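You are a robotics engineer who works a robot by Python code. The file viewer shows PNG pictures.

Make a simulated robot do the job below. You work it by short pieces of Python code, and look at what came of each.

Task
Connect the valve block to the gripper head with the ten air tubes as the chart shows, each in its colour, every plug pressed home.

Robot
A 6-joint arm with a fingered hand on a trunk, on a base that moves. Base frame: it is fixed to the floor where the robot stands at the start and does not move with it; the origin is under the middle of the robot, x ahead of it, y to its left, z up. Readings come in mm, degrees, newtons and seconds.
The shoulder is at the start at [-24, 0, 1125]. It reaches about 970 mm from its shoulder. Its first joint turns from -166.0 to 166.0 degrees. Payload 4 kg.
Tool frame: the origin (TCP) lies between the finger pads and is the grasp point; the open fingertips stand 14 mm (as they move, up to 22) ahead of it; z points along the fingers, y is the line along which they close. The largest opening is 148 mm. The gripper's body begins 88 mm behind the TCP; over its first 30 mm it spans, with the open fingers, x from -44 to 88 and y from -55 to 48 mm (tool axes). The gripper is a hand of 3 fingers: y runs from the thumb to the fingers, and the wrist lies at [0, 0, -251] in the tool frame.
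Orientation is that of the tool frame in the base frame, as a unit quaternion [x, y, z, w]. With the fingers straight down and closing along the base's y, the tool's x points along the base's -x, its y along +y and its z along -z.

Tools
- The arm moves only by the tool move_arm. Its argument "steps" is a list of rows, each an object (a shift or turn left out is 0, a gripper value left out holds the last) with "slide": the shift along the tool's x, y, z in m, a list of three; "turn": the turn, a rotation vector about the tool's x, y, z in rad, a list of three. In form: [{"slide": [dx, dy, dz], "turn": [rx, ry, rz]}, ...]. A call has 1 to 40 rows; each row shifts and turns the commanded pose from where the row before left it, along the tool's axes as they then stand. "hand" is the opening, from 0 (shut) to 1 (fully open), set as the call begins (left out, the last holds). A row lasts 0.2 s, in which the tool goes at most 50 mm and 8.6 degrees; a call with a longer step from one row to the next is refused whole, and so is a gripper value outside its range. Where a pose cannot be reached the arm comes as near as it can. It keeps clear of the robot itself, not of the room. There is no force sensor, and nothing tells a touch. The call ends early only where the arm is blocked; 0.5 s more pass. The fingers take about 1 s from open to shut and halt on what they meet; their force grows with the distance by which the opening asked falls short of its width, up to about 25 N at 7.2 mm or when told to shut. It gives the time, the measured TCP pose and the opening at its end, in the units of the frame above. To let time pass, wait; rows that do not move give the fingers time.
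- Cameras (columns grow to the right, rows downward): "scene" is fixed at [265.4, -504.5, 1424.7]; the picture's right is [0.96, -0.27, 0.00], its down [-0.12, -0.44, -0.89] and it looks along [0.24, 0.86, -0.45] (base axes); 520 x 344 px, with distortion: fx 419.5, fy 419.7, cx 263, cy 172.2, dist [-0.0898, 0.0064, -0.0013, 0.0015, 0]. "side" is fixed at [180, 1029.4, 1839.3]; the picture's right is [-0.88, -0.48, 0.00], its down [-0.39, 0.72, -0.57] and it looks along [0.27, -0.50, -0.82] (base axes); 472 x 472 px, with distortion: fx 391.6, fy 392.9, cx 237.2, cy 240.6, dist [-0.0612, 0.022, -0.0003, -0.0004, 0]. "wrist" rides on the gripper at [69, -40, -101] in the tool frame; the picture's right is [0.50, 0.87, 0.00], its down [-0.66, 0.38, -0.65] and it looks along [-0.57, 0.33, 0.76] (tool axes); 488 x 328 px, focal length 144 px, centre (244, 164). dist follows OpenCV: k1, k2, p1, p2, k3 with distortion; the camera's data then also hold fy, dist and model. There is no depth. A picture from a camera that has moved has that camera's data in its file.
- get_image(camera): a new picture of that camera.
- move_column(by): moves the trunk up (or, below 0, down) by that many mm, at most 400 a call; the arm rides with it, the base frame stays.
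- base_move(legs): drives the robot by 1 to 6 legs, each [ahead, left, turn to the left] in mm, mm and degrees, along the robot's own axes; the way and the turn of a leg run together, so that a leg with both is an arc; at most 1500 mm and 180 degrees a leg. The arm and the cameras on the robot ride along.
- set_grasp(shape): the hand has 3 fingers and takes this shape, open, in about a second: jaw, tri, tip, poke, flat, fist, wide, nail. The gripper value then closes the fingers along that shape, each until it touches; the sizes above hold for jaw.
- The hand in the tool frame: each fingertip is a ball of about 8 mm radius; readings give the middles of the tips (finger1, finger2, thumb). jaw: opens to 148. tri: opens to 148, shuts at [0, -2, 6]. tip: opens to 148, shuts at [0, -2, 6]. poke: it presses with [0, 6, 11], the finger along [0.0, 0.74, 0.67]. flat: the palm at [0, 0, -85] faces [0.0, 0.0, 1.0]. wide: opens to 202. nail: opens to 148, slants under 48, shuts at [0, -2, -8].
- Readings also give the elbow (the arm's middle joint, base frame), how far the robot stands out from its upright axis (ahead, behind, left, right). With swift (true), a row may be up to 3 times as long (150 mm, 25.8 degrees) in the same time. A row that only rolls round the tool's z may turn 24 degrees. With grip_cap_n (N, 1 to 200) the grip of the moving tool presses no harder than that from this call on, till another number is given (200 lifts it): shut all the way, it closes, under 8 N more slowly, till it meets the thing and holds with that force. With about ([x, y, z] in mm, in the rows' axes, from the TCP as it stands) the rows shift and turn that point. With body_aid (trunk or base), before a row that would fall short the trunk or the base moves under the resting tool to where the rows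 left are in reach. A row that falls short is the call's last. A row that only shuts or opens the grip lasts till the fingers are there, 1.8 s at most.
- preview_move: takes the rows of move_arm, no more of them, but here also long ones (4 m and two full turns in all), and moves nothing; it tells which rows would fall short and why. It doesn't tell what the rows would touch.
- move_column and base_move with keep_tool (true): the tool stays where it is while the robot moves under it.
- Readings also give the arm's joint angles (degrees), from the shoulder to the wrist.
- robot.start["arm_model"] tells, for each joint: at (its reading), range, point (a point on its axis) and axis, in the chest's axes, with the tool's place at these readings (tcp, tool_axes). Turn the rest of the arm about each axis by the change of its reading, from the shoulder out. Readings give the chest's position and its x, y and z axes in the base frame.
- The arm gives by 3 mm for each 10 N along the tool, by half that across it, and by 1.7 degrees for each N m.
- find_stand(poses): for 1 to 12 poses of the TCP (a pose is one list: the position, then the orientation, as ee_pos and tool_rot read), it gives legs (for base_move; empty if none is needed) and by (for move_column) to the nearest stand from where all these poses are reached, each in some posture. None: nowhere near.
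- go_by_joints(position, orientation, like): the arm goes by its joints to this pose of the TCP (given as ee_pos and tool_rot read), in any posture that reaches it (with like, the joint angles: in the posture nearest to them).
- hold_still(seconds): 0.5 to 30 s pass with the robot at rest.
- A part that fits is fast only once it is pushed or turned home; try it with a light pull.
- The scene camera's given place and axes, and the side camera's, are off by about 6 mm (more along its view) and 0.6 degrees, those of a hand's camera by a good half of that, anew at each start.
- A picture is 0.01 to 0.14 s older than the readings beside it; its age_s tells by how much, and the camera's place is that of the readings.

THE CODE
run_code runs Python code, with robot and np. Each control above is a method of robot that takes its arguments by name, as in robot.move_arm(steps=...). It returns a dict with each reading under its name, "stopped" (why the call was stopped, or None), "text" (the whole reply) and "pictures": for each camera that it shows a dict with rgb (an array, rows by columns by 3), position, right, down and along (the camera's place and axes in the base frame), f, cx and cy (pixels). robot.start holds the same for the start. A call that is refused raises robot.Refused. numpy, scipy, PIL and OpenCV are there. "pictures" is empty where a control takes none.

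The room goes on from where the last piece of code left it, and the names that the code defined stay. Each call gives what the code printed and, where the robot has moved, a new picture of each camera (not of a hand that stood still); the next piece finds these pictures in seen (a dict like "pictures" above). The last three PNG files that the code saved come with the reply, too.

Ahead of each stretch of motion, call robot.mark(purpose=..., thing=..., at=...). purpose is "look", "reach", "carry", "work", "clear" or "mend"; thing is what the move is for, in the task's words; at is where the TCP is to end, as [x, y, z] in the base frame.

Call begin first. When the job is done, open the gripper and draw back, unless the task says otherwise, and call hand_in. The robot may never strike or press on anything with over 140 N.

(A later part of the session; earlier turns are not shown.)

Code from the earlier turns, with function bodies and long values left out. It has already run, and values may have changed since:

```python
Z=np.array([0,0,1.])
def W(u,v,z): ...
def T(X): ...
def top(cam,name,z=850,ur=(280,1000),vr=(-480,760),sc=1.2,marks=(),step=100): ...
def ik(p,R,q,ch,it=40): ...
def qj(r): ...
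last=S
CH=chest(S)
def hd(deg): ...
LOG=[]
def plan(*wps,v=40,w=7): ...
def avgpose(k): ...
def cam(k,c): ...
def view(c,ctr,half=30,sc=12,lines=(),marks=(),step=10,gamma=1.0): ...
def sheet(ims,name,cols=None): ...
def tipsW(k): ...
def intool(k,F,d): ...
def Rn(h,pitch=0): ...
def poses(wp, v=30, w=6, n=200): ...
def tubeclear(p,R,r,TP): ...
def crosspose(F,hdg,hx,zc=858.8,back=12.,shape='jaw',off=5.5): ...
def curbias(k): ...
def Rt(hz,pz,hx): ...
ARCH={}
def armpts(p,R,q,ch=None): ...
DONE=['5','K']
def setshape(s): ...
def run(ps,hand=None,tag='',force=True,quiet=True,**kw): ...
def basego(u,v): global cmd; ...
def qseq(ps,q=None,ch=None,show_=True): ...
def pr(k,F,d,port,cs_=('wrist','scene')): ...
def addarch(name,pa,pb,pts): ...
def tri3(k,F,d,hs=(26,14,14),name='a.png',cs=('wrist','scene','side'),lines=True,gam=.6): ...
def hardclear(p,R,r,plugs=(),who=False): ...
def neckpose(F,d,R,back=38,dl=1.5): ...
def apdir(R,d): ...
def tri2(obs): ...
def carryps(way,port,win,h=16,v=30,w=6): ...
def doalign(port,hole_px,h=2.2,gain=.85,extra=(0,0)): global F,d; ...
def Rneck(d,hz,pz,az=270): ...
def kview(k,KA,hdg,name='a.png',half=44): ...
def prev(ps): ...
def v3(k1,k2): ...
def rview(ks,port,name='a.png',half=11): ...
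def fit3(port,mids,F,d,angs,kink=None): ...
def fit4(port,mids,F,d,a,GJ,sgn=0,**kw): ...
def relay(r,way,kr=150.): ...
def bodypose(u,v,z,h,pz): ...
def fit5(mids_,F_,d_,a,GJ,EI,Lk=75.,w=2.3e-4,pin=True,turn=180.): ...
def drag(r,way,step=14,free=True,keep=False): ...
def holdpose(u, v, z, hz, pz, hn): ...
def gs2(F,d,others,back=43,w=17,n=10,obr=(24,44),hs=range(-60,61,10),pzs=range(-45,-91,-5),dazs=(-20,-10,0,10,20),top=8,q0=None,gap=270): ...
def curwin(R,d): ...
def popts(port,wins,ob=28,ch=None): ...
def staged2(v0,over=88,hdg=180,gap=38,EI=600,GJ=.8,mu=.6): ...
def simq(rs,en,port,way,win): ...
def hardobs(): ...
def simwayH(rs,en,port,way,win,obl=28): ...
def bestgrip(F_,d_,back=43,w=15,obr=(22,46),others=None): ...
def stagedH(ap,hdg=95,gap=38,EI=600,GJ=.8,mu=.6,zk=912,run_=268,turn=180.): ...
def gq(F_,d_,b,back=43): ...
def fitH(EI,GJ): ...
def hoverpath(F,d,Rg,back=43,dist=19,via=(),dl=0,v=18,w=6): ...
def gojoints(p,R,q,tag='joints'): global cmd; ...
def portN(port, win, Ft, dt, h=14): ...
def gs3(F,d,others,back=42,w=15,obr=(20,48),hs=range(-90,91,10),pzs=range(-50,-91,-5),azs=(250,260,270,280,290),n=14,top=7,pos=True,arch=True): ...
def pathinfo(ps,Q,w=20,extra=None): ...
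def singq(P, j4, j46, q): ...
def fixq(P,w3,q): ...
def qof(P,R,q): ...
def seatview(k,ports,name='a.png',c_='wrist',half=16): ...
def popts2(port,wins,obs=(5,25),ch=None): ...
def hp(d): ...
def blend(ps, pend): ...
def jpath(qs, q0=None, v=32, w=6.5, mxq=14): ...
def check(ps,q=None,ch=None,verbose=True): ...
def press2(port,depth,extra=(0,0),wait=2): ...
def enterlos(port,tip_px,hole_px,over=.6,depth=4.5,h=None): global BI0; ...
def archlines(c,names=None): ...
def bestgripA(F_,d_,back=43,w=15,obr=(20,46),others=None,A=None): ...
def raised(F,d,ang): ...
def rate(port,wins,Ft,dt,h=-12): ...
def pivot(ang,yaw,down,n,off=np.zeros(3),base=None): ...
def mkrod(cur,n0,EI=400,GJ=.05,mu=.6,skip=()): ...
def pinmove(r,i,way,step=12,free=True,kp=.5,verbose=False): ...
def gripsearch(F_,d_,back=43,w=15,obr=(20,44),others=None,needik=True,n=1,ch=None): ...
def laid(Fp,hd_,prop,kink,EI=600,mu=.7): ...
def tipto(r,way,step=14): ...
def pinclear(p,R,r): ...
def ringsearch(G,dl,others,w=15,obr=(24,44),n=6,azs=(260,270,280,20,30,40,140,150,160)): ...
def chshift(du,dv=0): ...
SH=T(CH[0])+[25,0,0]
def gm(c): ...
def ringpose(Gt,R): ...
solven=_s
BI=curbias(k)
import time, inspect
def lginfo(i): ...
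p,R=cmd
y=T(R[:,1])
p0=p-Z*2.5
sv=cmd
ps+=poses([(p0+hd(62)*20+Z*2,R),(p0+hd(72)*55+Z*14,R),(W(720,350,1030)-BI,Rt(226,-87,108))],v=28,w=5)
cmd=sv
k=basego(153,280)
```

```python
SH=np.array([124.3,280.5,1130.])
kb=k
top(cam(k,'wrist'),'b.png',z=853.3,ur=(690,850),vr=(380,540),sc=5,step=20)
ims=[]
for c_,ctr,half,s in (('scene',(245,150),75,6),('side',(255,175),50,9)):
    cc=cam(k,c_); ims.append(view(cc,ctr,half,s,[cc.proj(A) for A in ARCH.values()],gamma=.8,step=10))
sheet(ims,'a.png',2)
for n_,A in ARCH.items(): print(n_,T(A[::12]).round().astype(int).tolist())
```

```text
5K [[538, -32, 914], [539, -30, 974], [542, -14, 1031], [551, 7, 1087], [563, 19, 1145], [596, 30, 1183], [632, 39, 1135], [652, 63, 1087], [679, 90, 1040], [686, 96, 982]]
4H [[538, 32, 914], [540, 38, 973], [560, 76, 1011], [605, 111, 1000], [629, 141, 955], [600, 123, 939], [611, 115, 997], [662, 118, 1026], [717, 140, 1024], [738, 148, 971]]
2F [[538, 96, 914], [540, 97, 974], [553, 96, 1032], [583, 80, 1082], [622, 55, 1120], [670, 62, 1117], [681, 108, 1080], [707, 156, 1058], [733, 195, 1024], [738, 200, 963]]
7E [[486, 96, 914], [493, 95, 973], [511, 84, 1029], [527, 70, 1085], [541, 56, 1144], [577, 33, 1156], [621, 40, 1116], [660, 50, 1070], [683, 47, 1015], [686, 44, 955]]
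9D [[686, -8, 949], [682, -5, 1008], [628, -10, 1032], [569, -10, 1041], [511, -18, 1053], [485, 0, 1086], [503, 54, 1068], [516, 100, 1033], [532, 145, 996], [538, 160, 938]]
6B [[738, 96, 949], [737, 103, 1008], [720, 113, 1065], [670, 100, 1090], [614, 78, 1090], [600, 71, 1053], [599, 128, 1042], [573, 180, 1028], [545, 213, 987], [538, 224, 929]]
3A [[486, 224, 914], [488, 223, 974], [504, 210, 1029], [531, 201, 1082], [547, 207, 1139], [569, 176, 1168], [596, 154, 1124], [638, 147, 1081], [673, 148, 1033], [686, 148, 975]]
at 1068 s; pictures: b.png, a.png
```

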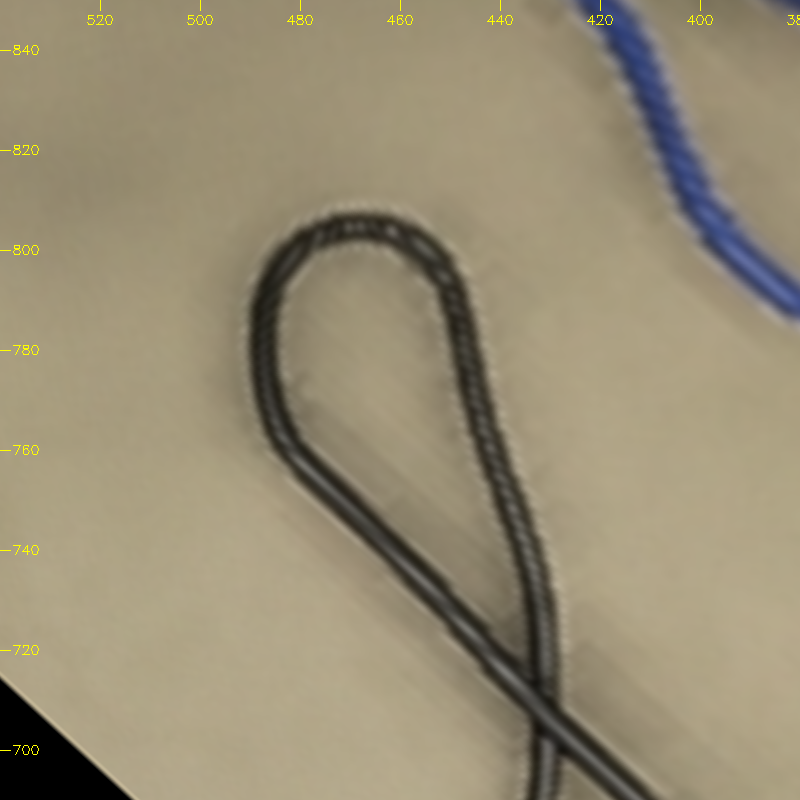

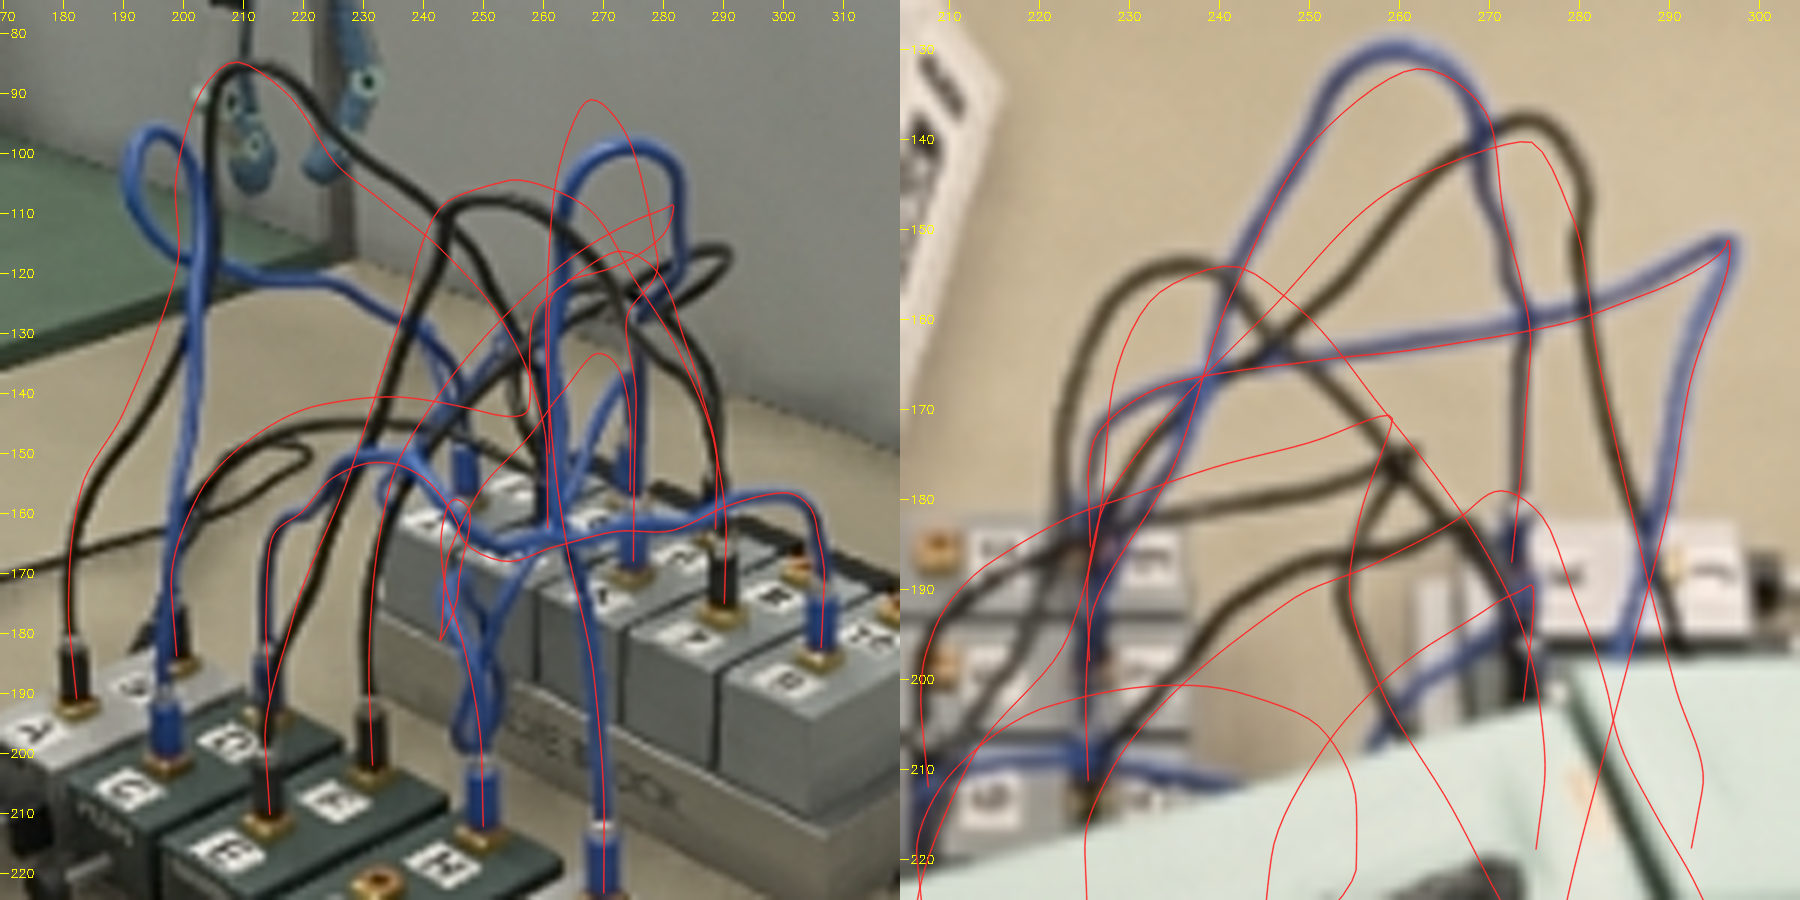

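```python
addarch('1C','C','1',[(492,163,990),(505,168,1050),(515,172,1100),(525,185,1140),(535,215,1148),(545,235,1120),(560,235,1085),(600,225,1065),(650,208,1045),(680,201,1015)])
KA=W(802.8,476,853.3); hk=115
BI=curbias(k); print(T(BI))
g=crosspose(KA,hk,hk,854.5,back=0,shape='nail',off=3); print(T(g[0]+BI))
ps=poses([(g[0]+Z*26,g[1])],v=30,w=6); prev(ps+[g])
robot.mark(purpose='reach',thing='black tube for 10-G',at=[float(x) for x in g[0]+BI])
setshape('nail')
k=run(ps,hand=30/148,tag='hoverK10'); kview(k,KA,hk)
```

```text
1C length 493
[ 8.26  1.38 -3.94]
[805.52 477.27 846.5 ]
preview: every row is in reach | fingertips at the last pose, as now bent (base frame): [[461.0, 830.0, 841.0], [490.0, 809.0, 841.0], [457.0, 794.0, 841.0]]
t=1071.0 stop: None TCP(uvz) [804.03 476.25 873.3 ] err(uvz) [ 6.77  0.36 -3.14] rot [0.08 0.08 0.06] w 43.0 [[20.1, 11.5, -7.7], [-20.1, 11.7, -8.1], [0.2, -29.5, -6.9]] q [-16.  64.  39.  -2.  70.  -8.]
at 1071 s; pictures: scene, wrist, side, a.png
```

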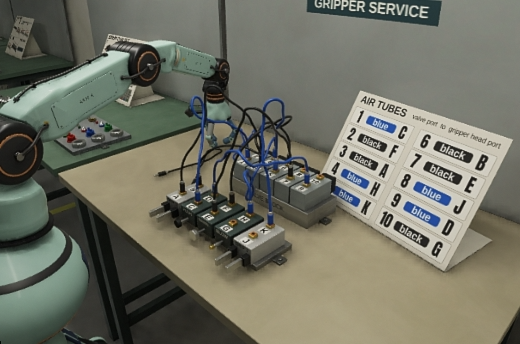

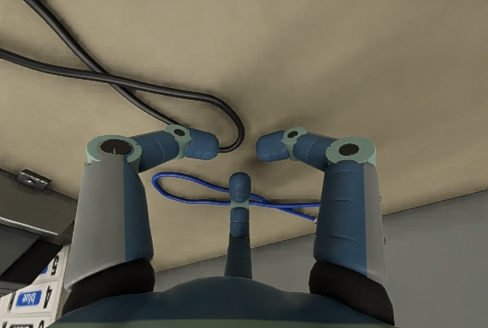

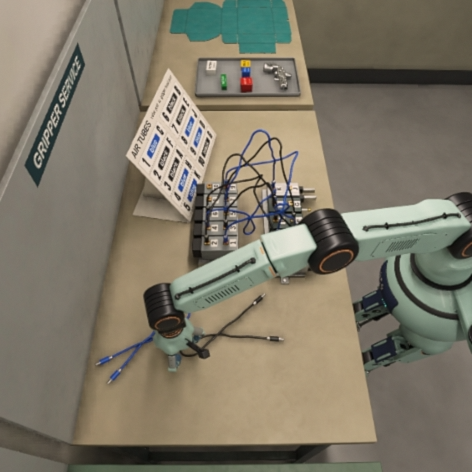

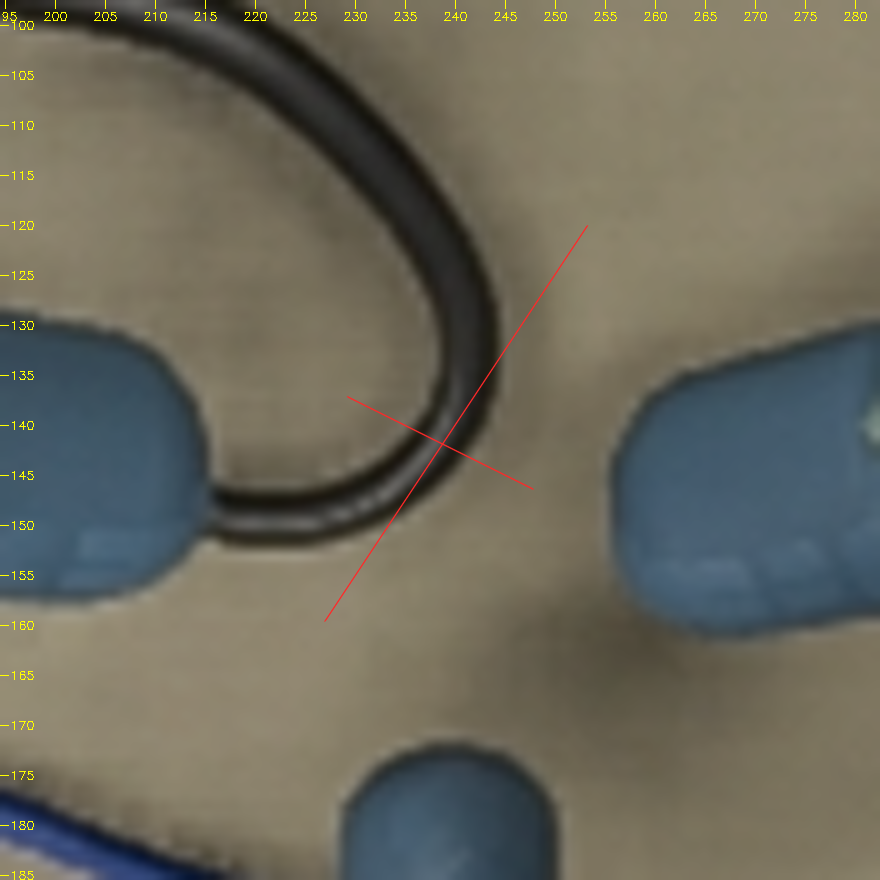

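```python
for i in (367,368,369,406,407,408): print(i,LOG[i]['r']['grip_width'],LOG[i]['r']['fingertips'],T(avgpose(i)[0]).round(1))
BI=curbias(k); g=crosspose(KA,hk,hk,854.5,back=0,shape='nail',off=3)
k1=run(plan(g,v=7),hand=22/148,tag='downN'); print(T(tipsW(k1)).round(1))
k=run([cmd]*4,hand=0,tag='shutN',grip_cap_n=5); print(T(tipsW(k)).round(1)); kview(k,KA,hk)
```

```text
367 22.2 [[16.8, 8.6, -7.7], [-16.4, 8.6, -7.9], [0.8, -18.6, -7.8]] [489.3 640.3 850. ]
368 1.7 [[8.3, 5.4, -6.8], [-9.4, 6.7, -7.2], [0.1, -9.7, -6.2]] [489.3 640.7 850.9]
369 0.7 [[7.8, 4.9, -6.2], [-7.6, 5.6, -7.6], [0.1, -9.7, -6.2]] [ 476.5  598.9 1177.2]
406 22.4 [[16.0, 8.4, -9.0], [-16.5, 8.7, -9.1], [-0.6, -18.6, -9.0]] [520.2 636.3 849.3]
407 3.6 [[8.5, 6.4, -7.4], [-10.3, 5.3, -6.8], [-0.1, -10.5, -7.0]] [520.9 637.7 850.2]
408 0.4 [[9.2, 6.6, -6.7], [-10.4, 5.1, -6.7], [0.7, -8.8, -6.8]] [ 481.5  538.8 1178.8]
t=1072.9 stop: None TCP(uvz) [806.16 477.8  849.8 ] err(uvz) [7.94 1.   0.36] rot [-0.09 -0.24  0.17] w 23.3 [[17.0, 10.4, -9.5], [-16.5, 9.2, -9.3], [0.1, -19.8, -8.4]] q [-16.  67.  38.  -2.  68.  -8.]
[[808.4 497.9 858.3]
 [821.5 467.1 858.1]
 [788.2 469.8 857.1]]
t=1074.4 stop: None TCP(uvz) [807.67 477.42 850.4 ] err(uvz) [9.44 0.61 0.96] rot [-0.01 -0.32  0.17] w 3.6 [[8.7, 4.8, -7.8], [-8.3, 4.6, -7.2], [-0.2, -11.0, -7.3]] q [-16.  67.  38.  -2.  68.  -8.]
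[[807.9 487.8 857.4]
 [814.9 472.3 856.8]
 [797.3 473.  856.8]]
at 1074 s; pictures: scene, wrist, side, a.png
```

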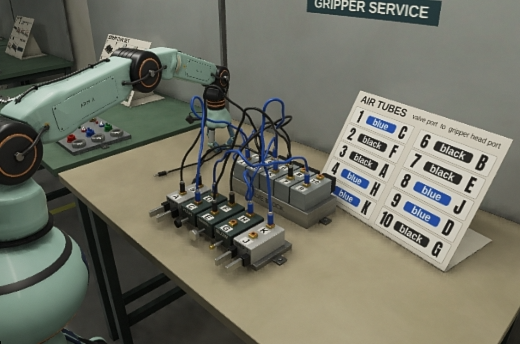

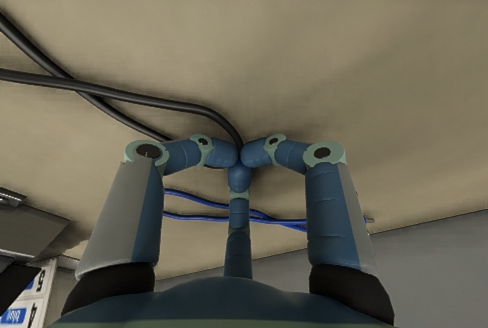

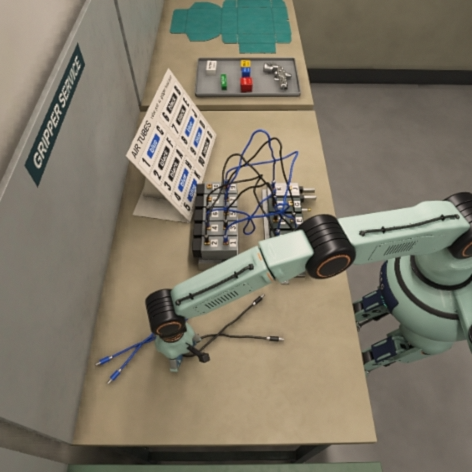

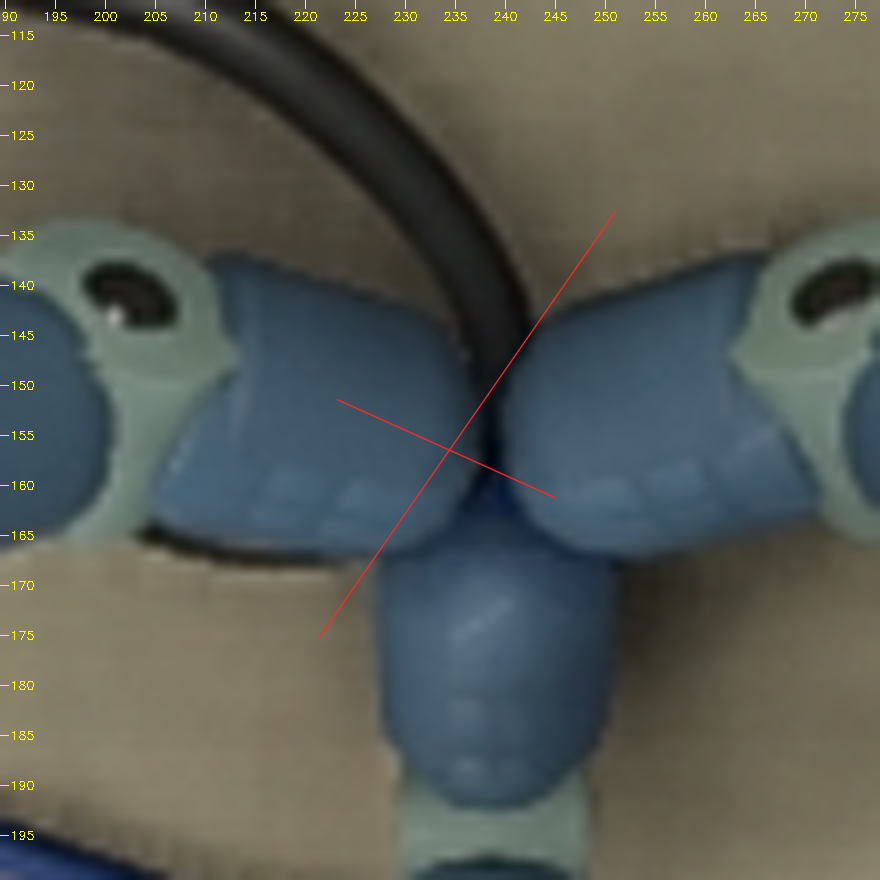

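```python
p,R=cmd; sv=cmd
ps=[(p+Z*t,R) for t in (8,16,26)]; cmd=ps[-1]
ps+=poses([(W(790,470,930)-BI,R),(W(735,455,1030)-BI,R),(W(640,440,1115)-BI,Rn(120)),(W(540,440,1185)-BI,Rn(130))],v=26,w=5); cmd=sv
prev(ps); print(len(ps))
robot.mark(purpose='carry',thing='black tube for 10-G',at=[float(x) for x in ps[-1][0]+BI])
k=run(ps,tag='liftK10')
```

```text
preview: every row is in reach | fingertips at the last pose, as now bent (base frame): [[249.0, 657.0, 1192.0], [266.0, 650.0, 1191.0], [252.0, 638.0, 1192.0]]
22
t=1079.2 stop: None TCP(uvz) [ 540.87  441.94 1185.  ] err(uvz) [ 8.17  2.41 -2.94] rot [-0.09  0.07 -0.17] w 1.5 [[9.5, 5.6, -6.6], [-8.7, 5.8, -6.6], [-0.1, -9.9, -5.9]] q [-24.   2.  96.  -3.  75. -16.]
at 1079 s; pictures: scene, wrist, side
```

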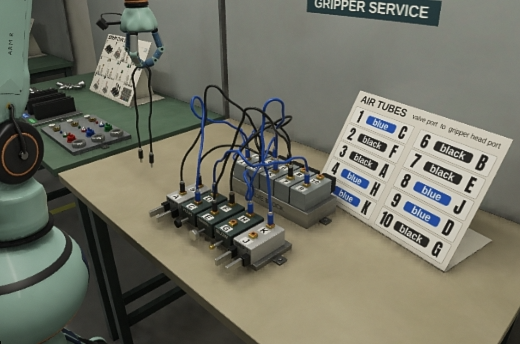

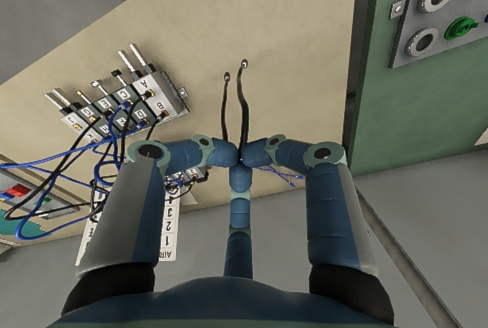

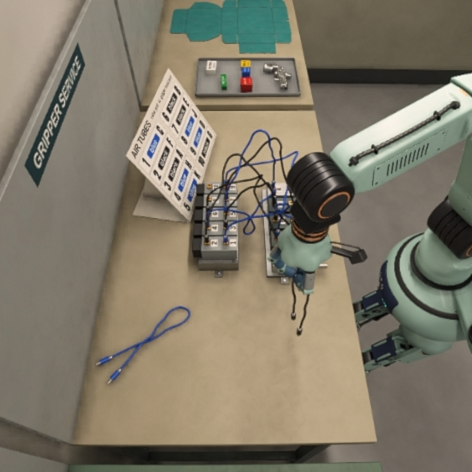

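```python
ims=[view(cam(i,'wrist'),(238,140),60,5,gamma=.7,step=20) for i in (369,408,k)]
ims+=[view(cam(k,'scene'),(148,110),70,4,gamma=.8,step=20),view(cam(k,'side'),(298,305),40,7,gamma=.8,step=10),view(cam(k,'wrist'),(235,75),25,12,gamma=.8,step=10)]
sheet(ims,'a.png',3)
print(' | '.join(lginfo(i) for i in range(295,312)))
```

```text
295 pull7 [689, 41, 1000] hz142 pz-63 | 296 relax7 [689, 41, 999] hz142 pz-63 | 297 pull7b [689, 41, 1002] hz142 pz-63 | 298 open7 [687, 41, 1001] hz142 pz-63 | 299 off7 [559, 89, 1266] hz345 pz-90 | 300 base [572, 327, 1266] hz9 pz-90 | 301 nail ? | 302 hoverKink9 [421, 575, 868] hz267 pz-90 | 303 downK9 [422, 577, 861] hz238 pz-90 | 304 shutK9 [422, 577, 861] hz236 pz-90 | 305 liftK9 [420, 577, 1099] hz218 pz-90 | 306 hangK9 [373, 562, 1163] hz249 pz-90 | 307 carryK9 [312, -163, 1142] hz299 pz-90 | 308 layK9 [527, -158, 851] hz275 pz-90 | 309 loosenK9 [527, -158, 851] hz290 pz-90 | 310 offK9 [363, -167, 935] hz171 pz-60 | 311 jaw [363, -167, 935] hz171 pz-60
at 1079 s; pictures: a.png
```

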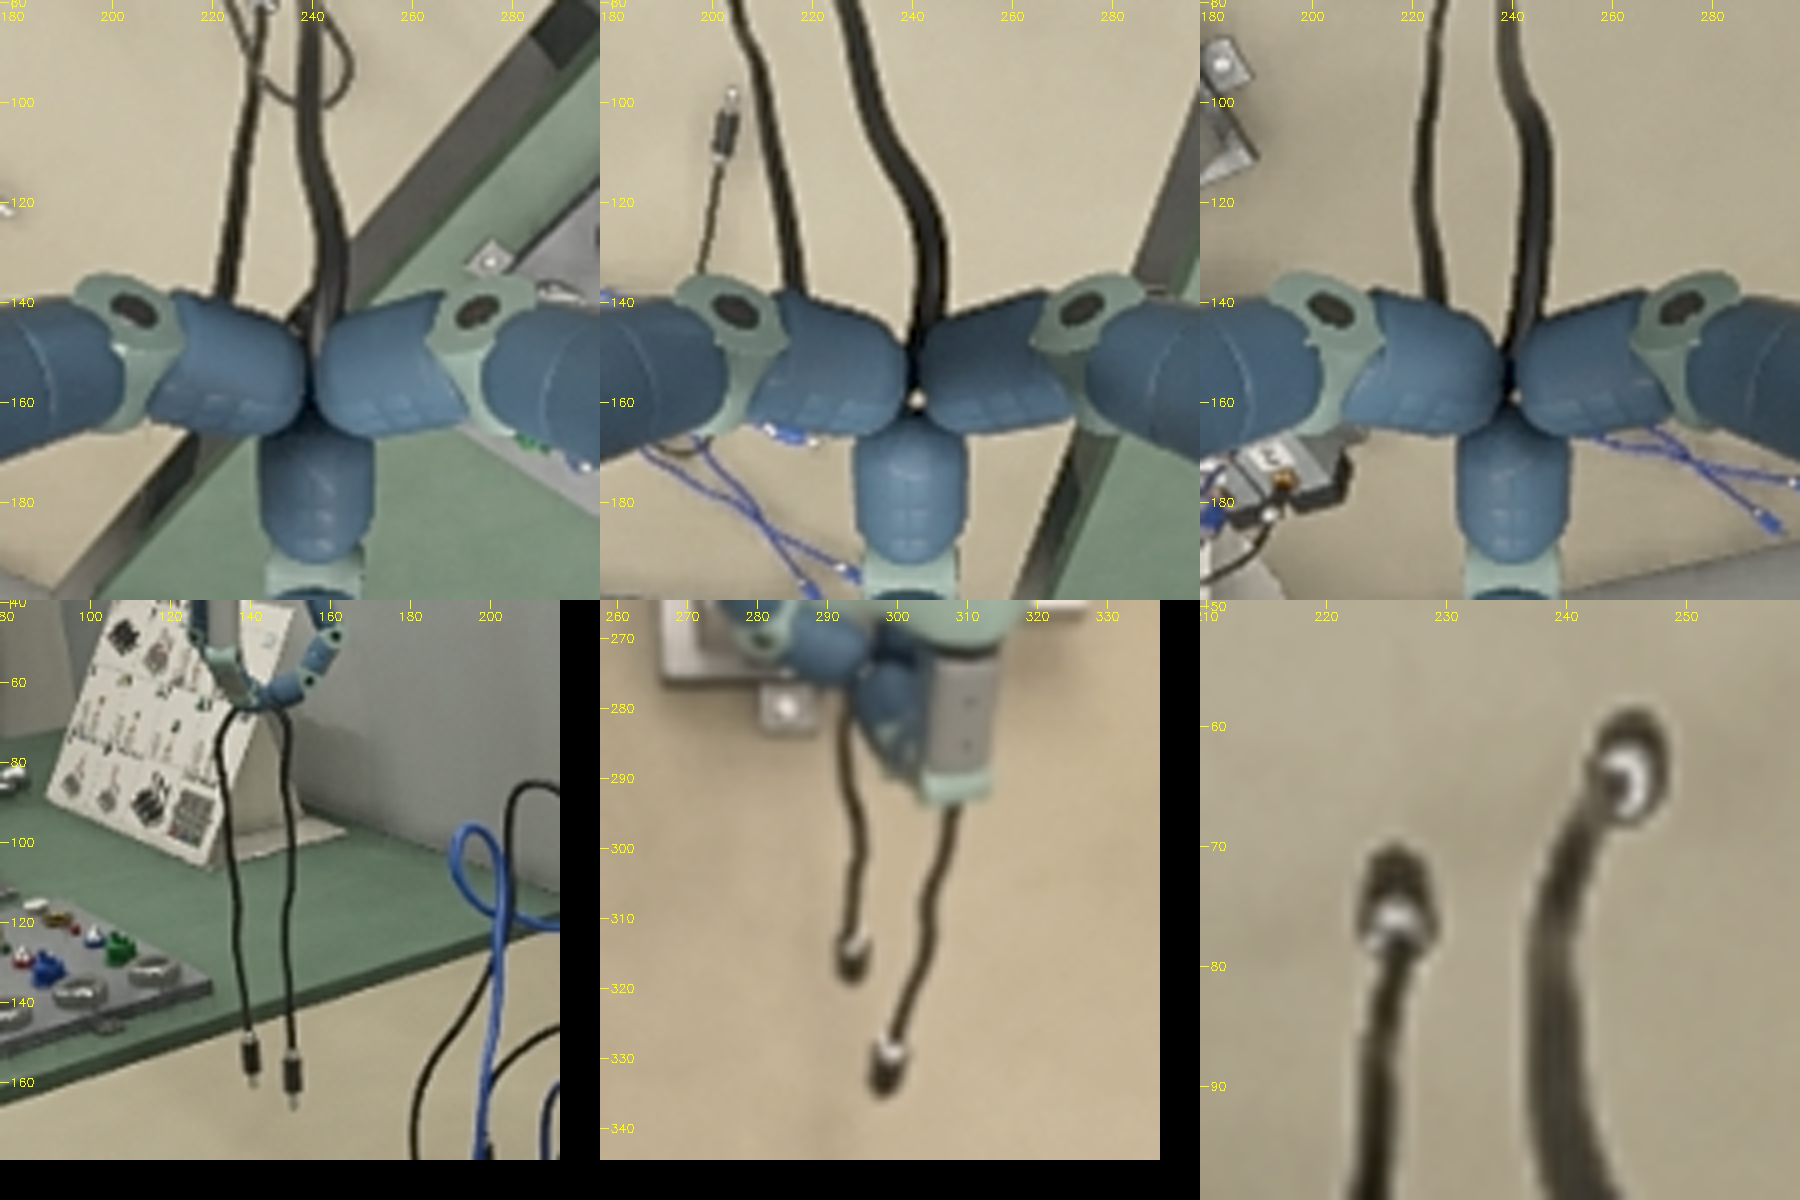

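```python
X1=tri2([(cam(k,'scene'),(140.3,160.8)),(cam(k,'side'),(298,335))]); X2=tri2([(cam(k,'scene'),(150.7,166.2)),(cam(k,'side'),(293.3,319))])
print(X1,X2)
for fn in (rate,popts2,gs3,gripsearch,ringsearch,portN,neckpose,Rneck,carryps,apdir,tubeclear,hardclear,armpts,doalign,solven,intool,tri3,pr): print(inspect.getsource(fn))
```

```text
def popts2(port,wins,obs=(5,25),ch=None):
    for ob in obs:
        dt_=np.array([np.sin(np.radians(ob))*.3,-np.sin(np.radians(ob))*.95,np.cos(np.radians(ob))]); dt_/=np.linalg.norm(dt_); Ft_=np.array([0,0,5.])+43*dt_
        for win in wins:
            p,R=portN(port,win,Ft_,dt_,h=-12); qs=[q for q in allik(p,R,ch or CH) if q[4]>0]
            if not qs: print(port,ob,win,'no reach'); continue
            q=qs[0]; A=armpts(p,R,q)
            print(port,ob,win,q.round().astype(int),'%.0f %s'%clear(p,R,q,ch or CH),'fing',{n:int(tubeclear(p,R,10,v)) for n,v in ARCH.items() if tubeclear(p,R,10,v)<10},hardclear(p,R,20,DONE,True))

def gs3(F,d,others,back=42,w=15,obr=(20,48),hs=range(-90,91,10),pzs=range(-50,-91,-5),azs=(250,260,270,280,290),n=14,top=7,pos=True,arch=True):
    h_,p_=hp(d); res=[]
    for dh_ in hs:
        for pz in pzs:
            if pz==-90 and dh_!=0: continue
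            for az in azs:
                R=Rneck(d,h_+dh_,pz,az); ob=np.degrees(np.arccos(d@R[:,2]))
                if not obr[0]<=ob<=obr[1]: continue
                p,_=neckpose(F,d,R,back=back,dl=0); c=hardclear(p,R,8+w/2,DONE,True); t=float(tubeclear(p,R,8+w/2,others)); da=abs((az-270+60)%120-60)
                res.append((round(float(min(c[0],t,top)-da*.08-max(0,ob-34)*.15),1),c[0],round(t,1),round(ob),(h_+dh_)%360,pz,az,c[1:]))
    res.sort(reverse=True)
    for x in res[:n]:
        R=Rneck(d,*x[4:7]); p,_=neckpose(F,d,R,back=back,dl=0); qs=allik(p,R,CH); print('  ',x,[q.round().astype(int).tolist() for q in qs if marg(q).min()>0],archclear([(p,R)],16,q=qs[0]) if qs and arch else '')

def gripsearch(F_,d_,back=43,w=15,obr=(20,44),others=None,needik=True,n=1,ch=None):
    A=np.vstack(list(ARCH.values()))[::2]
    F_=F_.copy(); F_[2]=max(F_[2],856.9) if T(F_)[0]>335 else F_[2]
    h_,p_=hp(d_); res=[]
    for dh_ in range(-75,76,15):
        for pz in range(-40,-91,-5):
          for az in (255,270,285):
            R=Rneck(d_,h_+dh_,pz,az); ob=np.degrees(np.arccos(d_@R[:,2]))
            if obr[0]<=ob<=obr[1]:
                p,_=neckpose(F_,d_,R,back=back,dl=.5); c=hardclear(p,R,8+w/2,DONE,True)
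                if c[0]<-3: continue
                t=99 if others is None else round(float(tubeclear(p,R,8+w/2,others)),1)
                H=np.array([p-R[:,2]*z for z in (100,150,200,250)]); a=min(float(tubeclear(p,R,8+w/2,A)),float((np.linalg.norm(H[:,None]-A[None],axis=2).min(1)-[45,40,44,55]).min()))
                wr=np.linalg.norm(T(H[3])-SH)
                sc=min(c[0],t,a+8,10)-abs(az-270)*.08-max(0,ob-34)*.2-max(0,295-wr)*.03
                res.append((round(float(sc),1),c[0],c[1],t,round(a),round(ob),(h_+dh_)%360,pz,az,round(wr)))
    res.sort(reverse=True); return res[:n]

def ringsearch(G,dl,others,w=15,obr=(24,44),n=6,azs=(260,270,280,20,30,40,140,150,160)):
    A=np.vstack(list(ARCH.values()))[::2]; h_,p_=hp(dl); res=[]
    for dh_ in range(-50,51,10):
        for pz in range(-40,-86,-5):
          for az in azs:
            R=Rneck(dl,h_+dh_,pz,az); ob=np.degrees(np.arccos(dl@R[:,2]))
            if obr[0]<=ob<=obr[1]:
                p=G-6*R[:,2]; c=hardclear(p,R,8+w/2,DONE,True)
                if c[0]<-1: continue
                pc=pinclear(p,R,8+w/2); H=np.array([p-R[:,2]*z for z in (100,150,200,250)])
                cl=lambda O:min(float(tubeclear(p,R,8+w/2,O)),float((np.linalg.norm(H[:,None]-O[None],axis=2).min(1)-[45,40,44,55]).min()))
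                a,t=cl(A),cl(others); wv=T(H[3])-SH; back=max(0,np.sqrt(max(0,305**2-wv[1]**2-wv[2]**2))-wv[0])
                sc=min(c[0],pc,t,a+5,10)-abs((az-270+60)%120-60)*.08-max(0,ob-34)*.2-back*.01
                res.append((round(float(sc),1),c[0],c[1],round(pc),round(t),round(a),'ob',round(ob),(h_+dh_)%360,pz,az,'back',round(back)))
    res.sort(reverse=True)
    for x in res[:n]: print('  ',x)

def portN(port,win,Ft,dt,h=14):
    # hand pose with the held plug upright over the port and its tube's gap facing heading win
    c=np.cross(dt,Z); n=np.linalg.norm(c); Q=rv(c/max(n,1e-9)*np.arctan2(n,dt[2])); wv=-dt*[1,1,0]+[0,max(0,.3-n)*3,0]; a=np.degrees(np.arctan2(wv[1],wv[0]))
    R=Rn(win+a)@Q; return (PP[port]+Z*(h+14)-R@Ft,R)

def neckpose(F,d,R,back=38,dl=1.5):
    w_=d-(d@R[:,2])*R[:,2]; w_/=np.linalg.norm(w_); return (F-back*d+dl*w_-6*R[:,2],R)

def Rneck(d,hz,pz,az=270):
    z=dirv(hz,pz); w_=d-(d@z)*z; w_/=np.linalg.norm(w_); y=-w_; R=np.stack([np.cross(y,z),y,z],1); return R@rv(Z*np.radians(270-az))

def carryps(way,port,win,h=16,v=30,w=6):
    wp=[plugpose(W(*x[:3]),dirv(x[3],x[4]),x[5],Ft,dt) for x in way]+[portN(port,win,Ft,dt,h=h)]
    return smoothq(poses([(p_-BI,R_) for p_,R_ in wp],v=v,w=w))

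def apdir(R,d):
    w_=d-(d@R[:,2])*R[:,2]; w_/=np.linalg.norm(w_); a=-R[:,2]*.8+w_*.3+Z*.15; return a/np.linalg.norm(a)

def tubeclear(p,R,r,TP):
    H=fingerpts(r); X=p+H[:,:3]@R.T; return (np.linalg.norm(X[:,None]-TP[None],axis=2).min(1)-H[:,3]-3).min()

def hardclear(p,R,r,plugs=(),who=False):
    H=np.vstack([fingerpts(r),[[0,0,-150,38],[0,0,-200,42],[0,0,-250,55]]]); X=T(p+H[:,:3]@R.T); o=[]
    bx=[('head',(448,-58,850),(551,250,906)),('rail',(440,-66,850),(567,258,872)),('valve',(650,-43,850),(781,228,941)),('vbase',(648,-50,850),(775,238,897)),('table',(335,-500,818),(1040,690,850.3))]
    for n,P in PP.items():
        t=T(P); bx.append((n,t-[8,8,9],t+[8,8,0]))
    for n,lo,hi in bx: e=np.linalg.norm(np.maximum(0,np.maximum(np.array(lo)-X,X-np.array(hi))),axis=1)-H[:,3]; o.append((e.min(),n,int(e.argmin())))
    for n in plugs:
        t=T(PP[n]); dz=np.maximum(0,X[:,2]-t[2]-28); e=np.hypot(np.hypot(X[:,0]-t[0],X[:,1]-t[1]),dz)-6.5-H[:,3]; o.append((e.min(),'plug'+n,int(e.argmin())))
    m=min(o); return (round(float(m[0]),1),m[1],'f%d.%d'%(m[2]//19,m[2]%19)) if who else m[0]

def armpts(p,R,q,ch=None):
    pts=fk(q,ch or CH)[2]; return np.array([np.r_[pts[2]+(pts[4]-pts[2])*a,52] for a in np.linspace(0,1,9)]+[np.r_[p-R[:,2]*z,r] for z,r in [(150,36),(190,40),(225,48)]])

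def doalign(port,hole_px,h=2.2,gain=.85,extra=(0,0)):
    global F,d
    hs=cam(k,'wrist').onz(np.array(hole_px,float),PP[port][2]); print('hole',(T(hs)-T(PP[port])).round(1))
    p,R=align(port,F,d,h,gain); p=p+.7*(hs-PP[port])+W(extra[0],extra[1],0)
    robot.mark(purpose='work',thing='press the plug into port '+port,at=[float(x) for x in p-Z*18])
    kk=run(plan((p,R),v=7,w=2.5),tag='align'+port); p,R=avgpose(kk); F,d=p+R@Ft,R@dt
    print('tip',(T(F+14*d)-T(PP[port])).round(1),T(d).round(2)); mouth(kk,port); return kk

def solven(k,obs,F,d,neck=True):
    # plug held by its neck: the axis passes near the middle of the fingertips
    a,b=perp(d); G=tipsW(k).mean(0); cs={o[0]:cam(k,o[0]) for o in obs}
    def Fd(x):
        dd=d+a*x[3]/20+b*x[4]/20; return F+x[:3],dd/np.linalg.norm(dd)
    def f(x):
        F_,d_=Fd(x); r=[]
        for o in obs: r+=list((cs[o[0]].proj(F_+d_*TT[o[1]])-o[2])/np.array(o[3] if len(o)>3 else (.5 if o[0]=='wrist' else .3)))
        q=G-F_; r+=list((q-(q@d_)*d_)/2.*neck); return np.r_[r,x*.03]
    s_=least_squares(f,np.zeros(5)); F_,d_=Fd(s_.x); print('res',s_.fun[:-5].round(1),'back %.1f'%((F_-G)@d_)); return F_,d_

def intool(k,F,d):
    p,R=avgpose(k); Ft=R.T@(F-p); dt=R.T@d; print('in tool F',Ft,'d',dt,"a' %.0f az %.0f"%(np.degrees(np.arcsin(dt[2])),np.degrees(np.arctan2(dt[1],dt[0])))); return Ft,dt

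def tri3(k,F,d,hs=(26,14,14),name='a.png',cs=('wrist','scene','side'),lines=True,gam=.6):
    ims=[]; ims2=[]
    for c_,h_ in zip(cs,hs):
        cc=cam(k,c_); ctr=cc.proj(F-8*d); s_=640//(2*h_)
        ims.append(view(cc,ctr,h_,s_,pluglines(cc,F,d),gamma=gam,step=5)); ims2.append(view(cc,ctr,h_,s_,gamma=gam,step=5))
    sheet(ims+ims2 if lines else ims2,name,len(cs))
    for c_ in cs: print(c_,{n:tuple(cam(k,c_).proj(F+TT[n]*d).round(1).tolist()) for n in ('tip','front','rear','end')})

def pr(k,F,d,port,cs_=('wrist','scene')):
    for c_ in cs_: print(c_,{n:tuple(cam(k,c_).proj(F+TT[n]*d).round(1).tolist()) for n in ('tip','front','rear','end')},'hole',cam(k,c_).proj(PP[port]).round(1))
at 1079 s; pictures: none, as the robot has not moved
```

```python
print([T(np.array(x[0] if isinstance(x,tuple) else x)).round() for x in (X1,X2)], T(avgpose(k)[0]).round())
```

```text
[array([504., 459., 913.]), array([511., 415., 908.])] [ 541.  441. 1184.]
at 1079 s; pictures: none, as the robot has not moved
```

```python
CHs=CH
def ftdt(ob,az=270):
    dt_=np.array([np.sin(np.radians(ob))*np.cos(np.radians(az)),np.sin(np.radians(ob))*np.sin(np.radians(az)),np.cos(np.radians(ob))]); return np.array([0,0,5.])+43*dt_,dt_
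for dv in (0,-170):
    CH=chshift(0,dv); print('=== dv',dv)
    for port in ('G','10'):
        print('--',port); rate(port,range(0,360,30),*ftdt(25))
CH=CHs
```

```text
=== dv 0
-- G
0 {} (28.4, 'G', 'f2.0') [[46, 12, 133, 65, 26, -104], [46, 12, 133, -115, -26, 76]]
30 {'9D': (-1, 18)} (26.9, 'plugH', 'f1.0') [[50, 17, 124, 50, 41, -121], [50, 17, 124, -130, -41, 59]]
60 {'9D': (-24, -2)} (23.1, 'plugH', 'f1.0') [[49, 23, 113, 37, 54, -136], [49, 23, 113, -143, -54, 44]]
90 {'9D': (-45, -12)} (26.1, 'plugH', 'f1.1') [[46, 28, 103, 25, 65, -151], [46, 28, 103, -155, -65, 29]]
120 {'5K': (-13, 7), '9D': (-35, 2)} (24.9, 'plugK', 'f2.11') [[40, 32, 96, 13, 72, -168]]
150 no reach
180 {'5K': (-16, -48), '4H': (-6, 58), '7E': (-5, -37), '9D': (-11, 19)} (6.7, 'plugH', 'f2.7') [[29, 30, 97, -9, 68, 156]]
210 {'5K': (8, 3), '4H': (-8, 51), '2F': (1, 7), '7E': (-30, -27), '9D': (-24, 12)} (15.9, 'plugH', 'f2.6') [[24, 25, 106, -20, 59, 139], [24, 25, 106, 160, -59, -41]]
240 {'2F': (6, 23), '7E': (-38, -15), '9D': (-39, 7), '6B': (-15, 42), '3A': (69, 5)} (24.0, 'plugE', 'f2.7') [[21, 19, 116, -31, 46, 123], [21, 19, 116, 149, -46, -57]]
270 {'2F': (1, 51), '7E': (-14, 12), '9D': (-24, 14)} (13.3, 'plugE', 'f2.8') [[22, 13, 127, -44, 30, 106], [22, 13, 127, 136, -30, -74]]
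300 {'7E': (3, 37), '9D': (-6, 29), '1C': (-3, 60)} (23.1, 'plugH', 'f0.0') [[28, 9, 135, -51, 12, 81], [28, 9, 135, 129, -12, -99]]
330 {'7E': (6, 59), '9D': (8, 39)} (26.8, 'plugH', 'f0.0') [[37, 9, 137, 66, 8, -70], [37, 9, 137, -114, -8, 110]]
-- 10
0 {'5K': (-19, 8), '2F': (9, 22), '7E': (-4, 32), '9D': (-11, 69), '6B': (0, 72)} (6.7, 'plug9', 'f2.7') [[31, 34, 83, 27, 37, -49], [31, 34, 83, -153, -37, 131]]
30 {} (16.0, 'plug9', 'f2.6') [[34, 40, 72, 33, 55, -82], [34, 40, 72, -147, -55, 98]]
60 {} (27.9, '10', 'f2.0') [[35, 51, 51, 30, 77, -104], [35, 51, 51, -150, -77, 76]]
90 no reach
120 no reach
150 no reach
180 no reach
210 no reach
240 {} (23.1, 'plug9', 'f1.0') [[17, 54, 42, -22, 83, 107], [17, 54, 42, 158, -83, -73]]
270 {} (26.1, 'plug9', 'f1.1') [[17, 42, 66, -25, 60, 85], [17, 42, 66, 155, -60, -95]]
300 {'2F': (3, 2)} (22.1, 'plug7', 'f2.9') [[20, 34, 81, -21, 40, 55], [20, 34, 81, 159, -40, -125]]
330 {'5K': (10, 1), '2F': (-5, -2), '7E': (7, 22), '6B': (-16, 47)} (16.0, 'plug9', 'f2.6') [[25, 32, 87, 2, 30, 4]]
=== dv -170
-- G
0 no reach
30 {'9D': (-1, 18)} (26.9, 'plugH', 'f1.0') [[28, 4, 143, 66, 27, -117], [28, 4, 143, -114, -27, 63]]
60 {'9D': (-24, -2)} (23.1, 'plugH', 'f1.0') [[30, 10, 133, 48, 41, -130], [30, 10, 133, -132, -41, 50]]
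90 {'9D': (-45, -12)} (26.1, 'plugH', 'f1.1') [[28, 16, 123, 33, 52, -143], [28, 16, 123, -147, -52, 37]]
120 {'5K': (-13, 7), '9D': (-35, 2)} (24.9, 'plugK', 'f2.11') [[23, 20, 115, 20, 60, -157], [23, 20, 115, -160, -60, 23]]
150 no reach
180 {'5K': (-16, -48), '4H': (-6, 58), '7E': (-5, -37), '9D': (-11, 19)} (6.7, 'plugH', 'f2.7') [[10, 22, 110, -3, 65, 172]]
210 {'5K': (8, 3), '4H': (-8, 51), '2F': (1, 7), '7E': (-30, -27), '9D': (-24, 12)} (15.9, 'plugH', 'f2.6') [[3, 20, 114, -15, 60, 157]]
240 {'2F': (6, 23), '7E': (-38, -15), '9D': (-39, 7), '6B': (-15, 42), '3A': (69, 5)} (24.0, 'plugE', 'f2.7') [[-2, 16, 122, -27, 52, 142], [-2, 16, 122, 153, -52, -38]]
270 {'2F': (1, 51), '7E': (-14, 12), '9D': (-24, 14)} (13.3, 'plugE', 'f2.8') [[-5, 10, 132, -42, 41, 129], [-5, 10, 132, 138, -41, -51]]
300 {'7E': (3, 37), '9D': (-6, 29), '1C': (-3, 60)} (23.1, 'plugH', 'f0.0') [[-3, 4, 141, -59, 26, 116], [-3, 4, 141, 121, -27, -64]]
330 no reach
-- 10
0 {'5K': (-19, 8), '2F': (9, 22), '7E': (-4, 32), '9D': (-11, 69), '6B': (0, 72)} (6.7, 'plug9', 'f2.7') [[14, 24, 99, 17, 26, -27], [14, 24, 99, -163, -26, 153]]
30 {} (16.0, 'plug9', 'f2.6') [[19, 28, 92, 34, 40, -72], [19, 28, 92, -146, -40, 108]]
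60 {} (27.9, '10', 'f2.0') [[21, 35, 79, 33, 59, -99], [21, 35, 79, -147, -59, 81]]
90 {} (26.1, 'plug9', 'f0.1') [[21, 45, 61, 27, 78, -119], [21, 45, 61, -153, -78, 61]]
120 {} (23.1, 'plug9', 'f0.0') [[18, 56, 39, 19, 97, -139], [18, 56, 38, -161, -97, 41]]
150 no reach
180 no reach
210 {'5K': (59, 9)} (26.9, 'plug9', 'f1.0') [[5, 59, 31, -14, 102, 144]]
240 {} (23.1, 'plug9', 'f1.0') [[2, 47, 56, -22, 83, 123], [2, 47, 56, 158, -83, -57]]
270 {} (26.1, 'plug9', 'f1.1') [[1, 37, 75, -28, 63, 102], [1, 37, 75, 152, -63, -78]]
300 {'2F': (3, 2)} (22.1, 'plug7', 'f2.9') [[3, 29, 89, -30, 44, 78], [3, 29, 89, 150, -44, -102]]
330 {'5K': (10, 1), '2F': (-5, -2), '7E': (7, 22), '6B': (-16, 47)} (16.0, 'plug9', 'f2.6') [[7, 25, 98, -18, 28, 37], [7, 25, 98, 162, -28, -143]]
at 1079 s; pictures: none, as the robot has not moved
```

```python
BI=curbias(k); print(T(BI))
way=[(W(450,365,1205),Rn(135)),(W(405,235,1215),Rn(145)),(W(392,90,1215),Rn(160)),(W(392,-50,1212),Rn(178)),(W(455,-150,1195),Rn(195)),(W(545,-176,1160),Rn(206))]
psc=poses([(p_-BI,R_) for p_,R_ in way],v=36,w=5); Q=qseq(psc); 
print(type(Q)); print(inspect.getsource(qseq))
prev(psc); print(len(psc))
def qs_of(ps,q=None):
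    q=qj(last) if q is None else q; o=[]
    for p_,R_ in ps: q,_=ik(p_+BI,R_,q,CH); o.append(q)
    return np.array(o)
Qc=qs_of(psc); print(Qc[::3].round().astype(int).tolist(),Qc[-1].round()); pathinfo(psc,Qc,w=4)
O=np.vstack(list(ARCH.values()))
def hang(p_,R_): 
    return np.array([p_+R_@np.array([x,-33*t,8+267*t]) for x in (-24,24) for t in np.linspace(0,1,20)])
print([int(np.linalg.norm(hang(p_+BI,R_)[:,None]-O[None],axis=2).min()) for p_,R_ in psc])
sheet([top(cam(i,'side'),'c.png',z=890,ur=(380,600),vr=(80,420),sc=2.5,step=50) for i in (372,387,411,424)],'a.png',2)
```

```text
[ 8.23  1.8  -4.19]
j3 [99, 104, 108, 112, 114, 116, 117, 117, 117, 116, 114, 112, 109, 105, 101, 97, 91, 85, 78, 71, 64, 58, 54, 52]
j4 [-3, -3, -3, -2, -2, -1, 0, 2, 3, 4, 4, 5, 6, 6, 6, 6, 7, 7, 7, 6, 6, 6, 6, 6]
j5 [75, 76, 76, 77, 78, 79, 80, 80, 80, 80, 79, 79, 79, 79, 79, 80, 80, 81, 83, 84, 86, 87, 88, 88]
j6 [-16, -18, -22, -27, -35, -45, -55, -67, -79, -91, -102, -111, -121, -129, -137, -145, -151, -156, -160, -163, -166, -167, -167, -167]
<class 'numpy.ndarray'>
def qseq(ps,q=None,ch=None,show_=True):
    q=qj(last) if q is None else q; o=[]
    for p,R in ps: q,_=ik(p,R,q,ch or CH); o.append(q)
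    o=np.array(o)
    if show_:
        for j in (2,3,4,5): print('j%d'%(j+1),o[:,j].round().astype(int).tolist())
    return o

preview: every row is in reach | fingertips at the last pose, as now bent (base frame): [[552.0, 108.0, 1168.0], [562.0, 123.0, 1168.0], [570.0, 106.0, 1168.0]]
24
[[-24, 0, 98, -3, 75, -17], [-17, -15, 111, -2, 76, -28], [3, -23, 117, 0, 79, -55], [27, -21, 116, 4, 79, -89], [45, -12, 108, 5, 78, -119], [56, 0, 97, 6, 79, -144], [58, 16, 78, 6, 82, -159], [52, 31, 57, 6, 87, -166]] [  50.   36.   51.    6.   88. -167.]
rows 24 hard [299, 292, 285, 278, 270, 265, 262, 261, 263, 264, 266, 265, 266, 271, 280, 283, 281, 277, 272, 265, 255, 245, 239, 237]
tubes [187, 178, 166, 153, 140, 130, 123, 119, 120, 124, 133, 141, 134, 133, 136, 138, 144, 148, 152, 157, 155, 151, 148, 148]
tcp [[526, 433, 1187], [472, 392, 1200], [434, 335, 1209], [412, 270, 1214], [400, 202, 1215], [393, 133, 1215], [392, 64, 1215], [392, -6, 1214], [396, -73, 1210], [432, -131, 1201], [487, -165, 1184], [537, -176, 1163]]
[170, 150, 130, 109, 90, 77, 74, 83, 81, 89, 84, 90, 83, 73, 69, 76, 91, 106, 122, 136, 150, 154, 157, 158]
at 1080 s; pictures: scene, wrist, side, c.png, a.png
```

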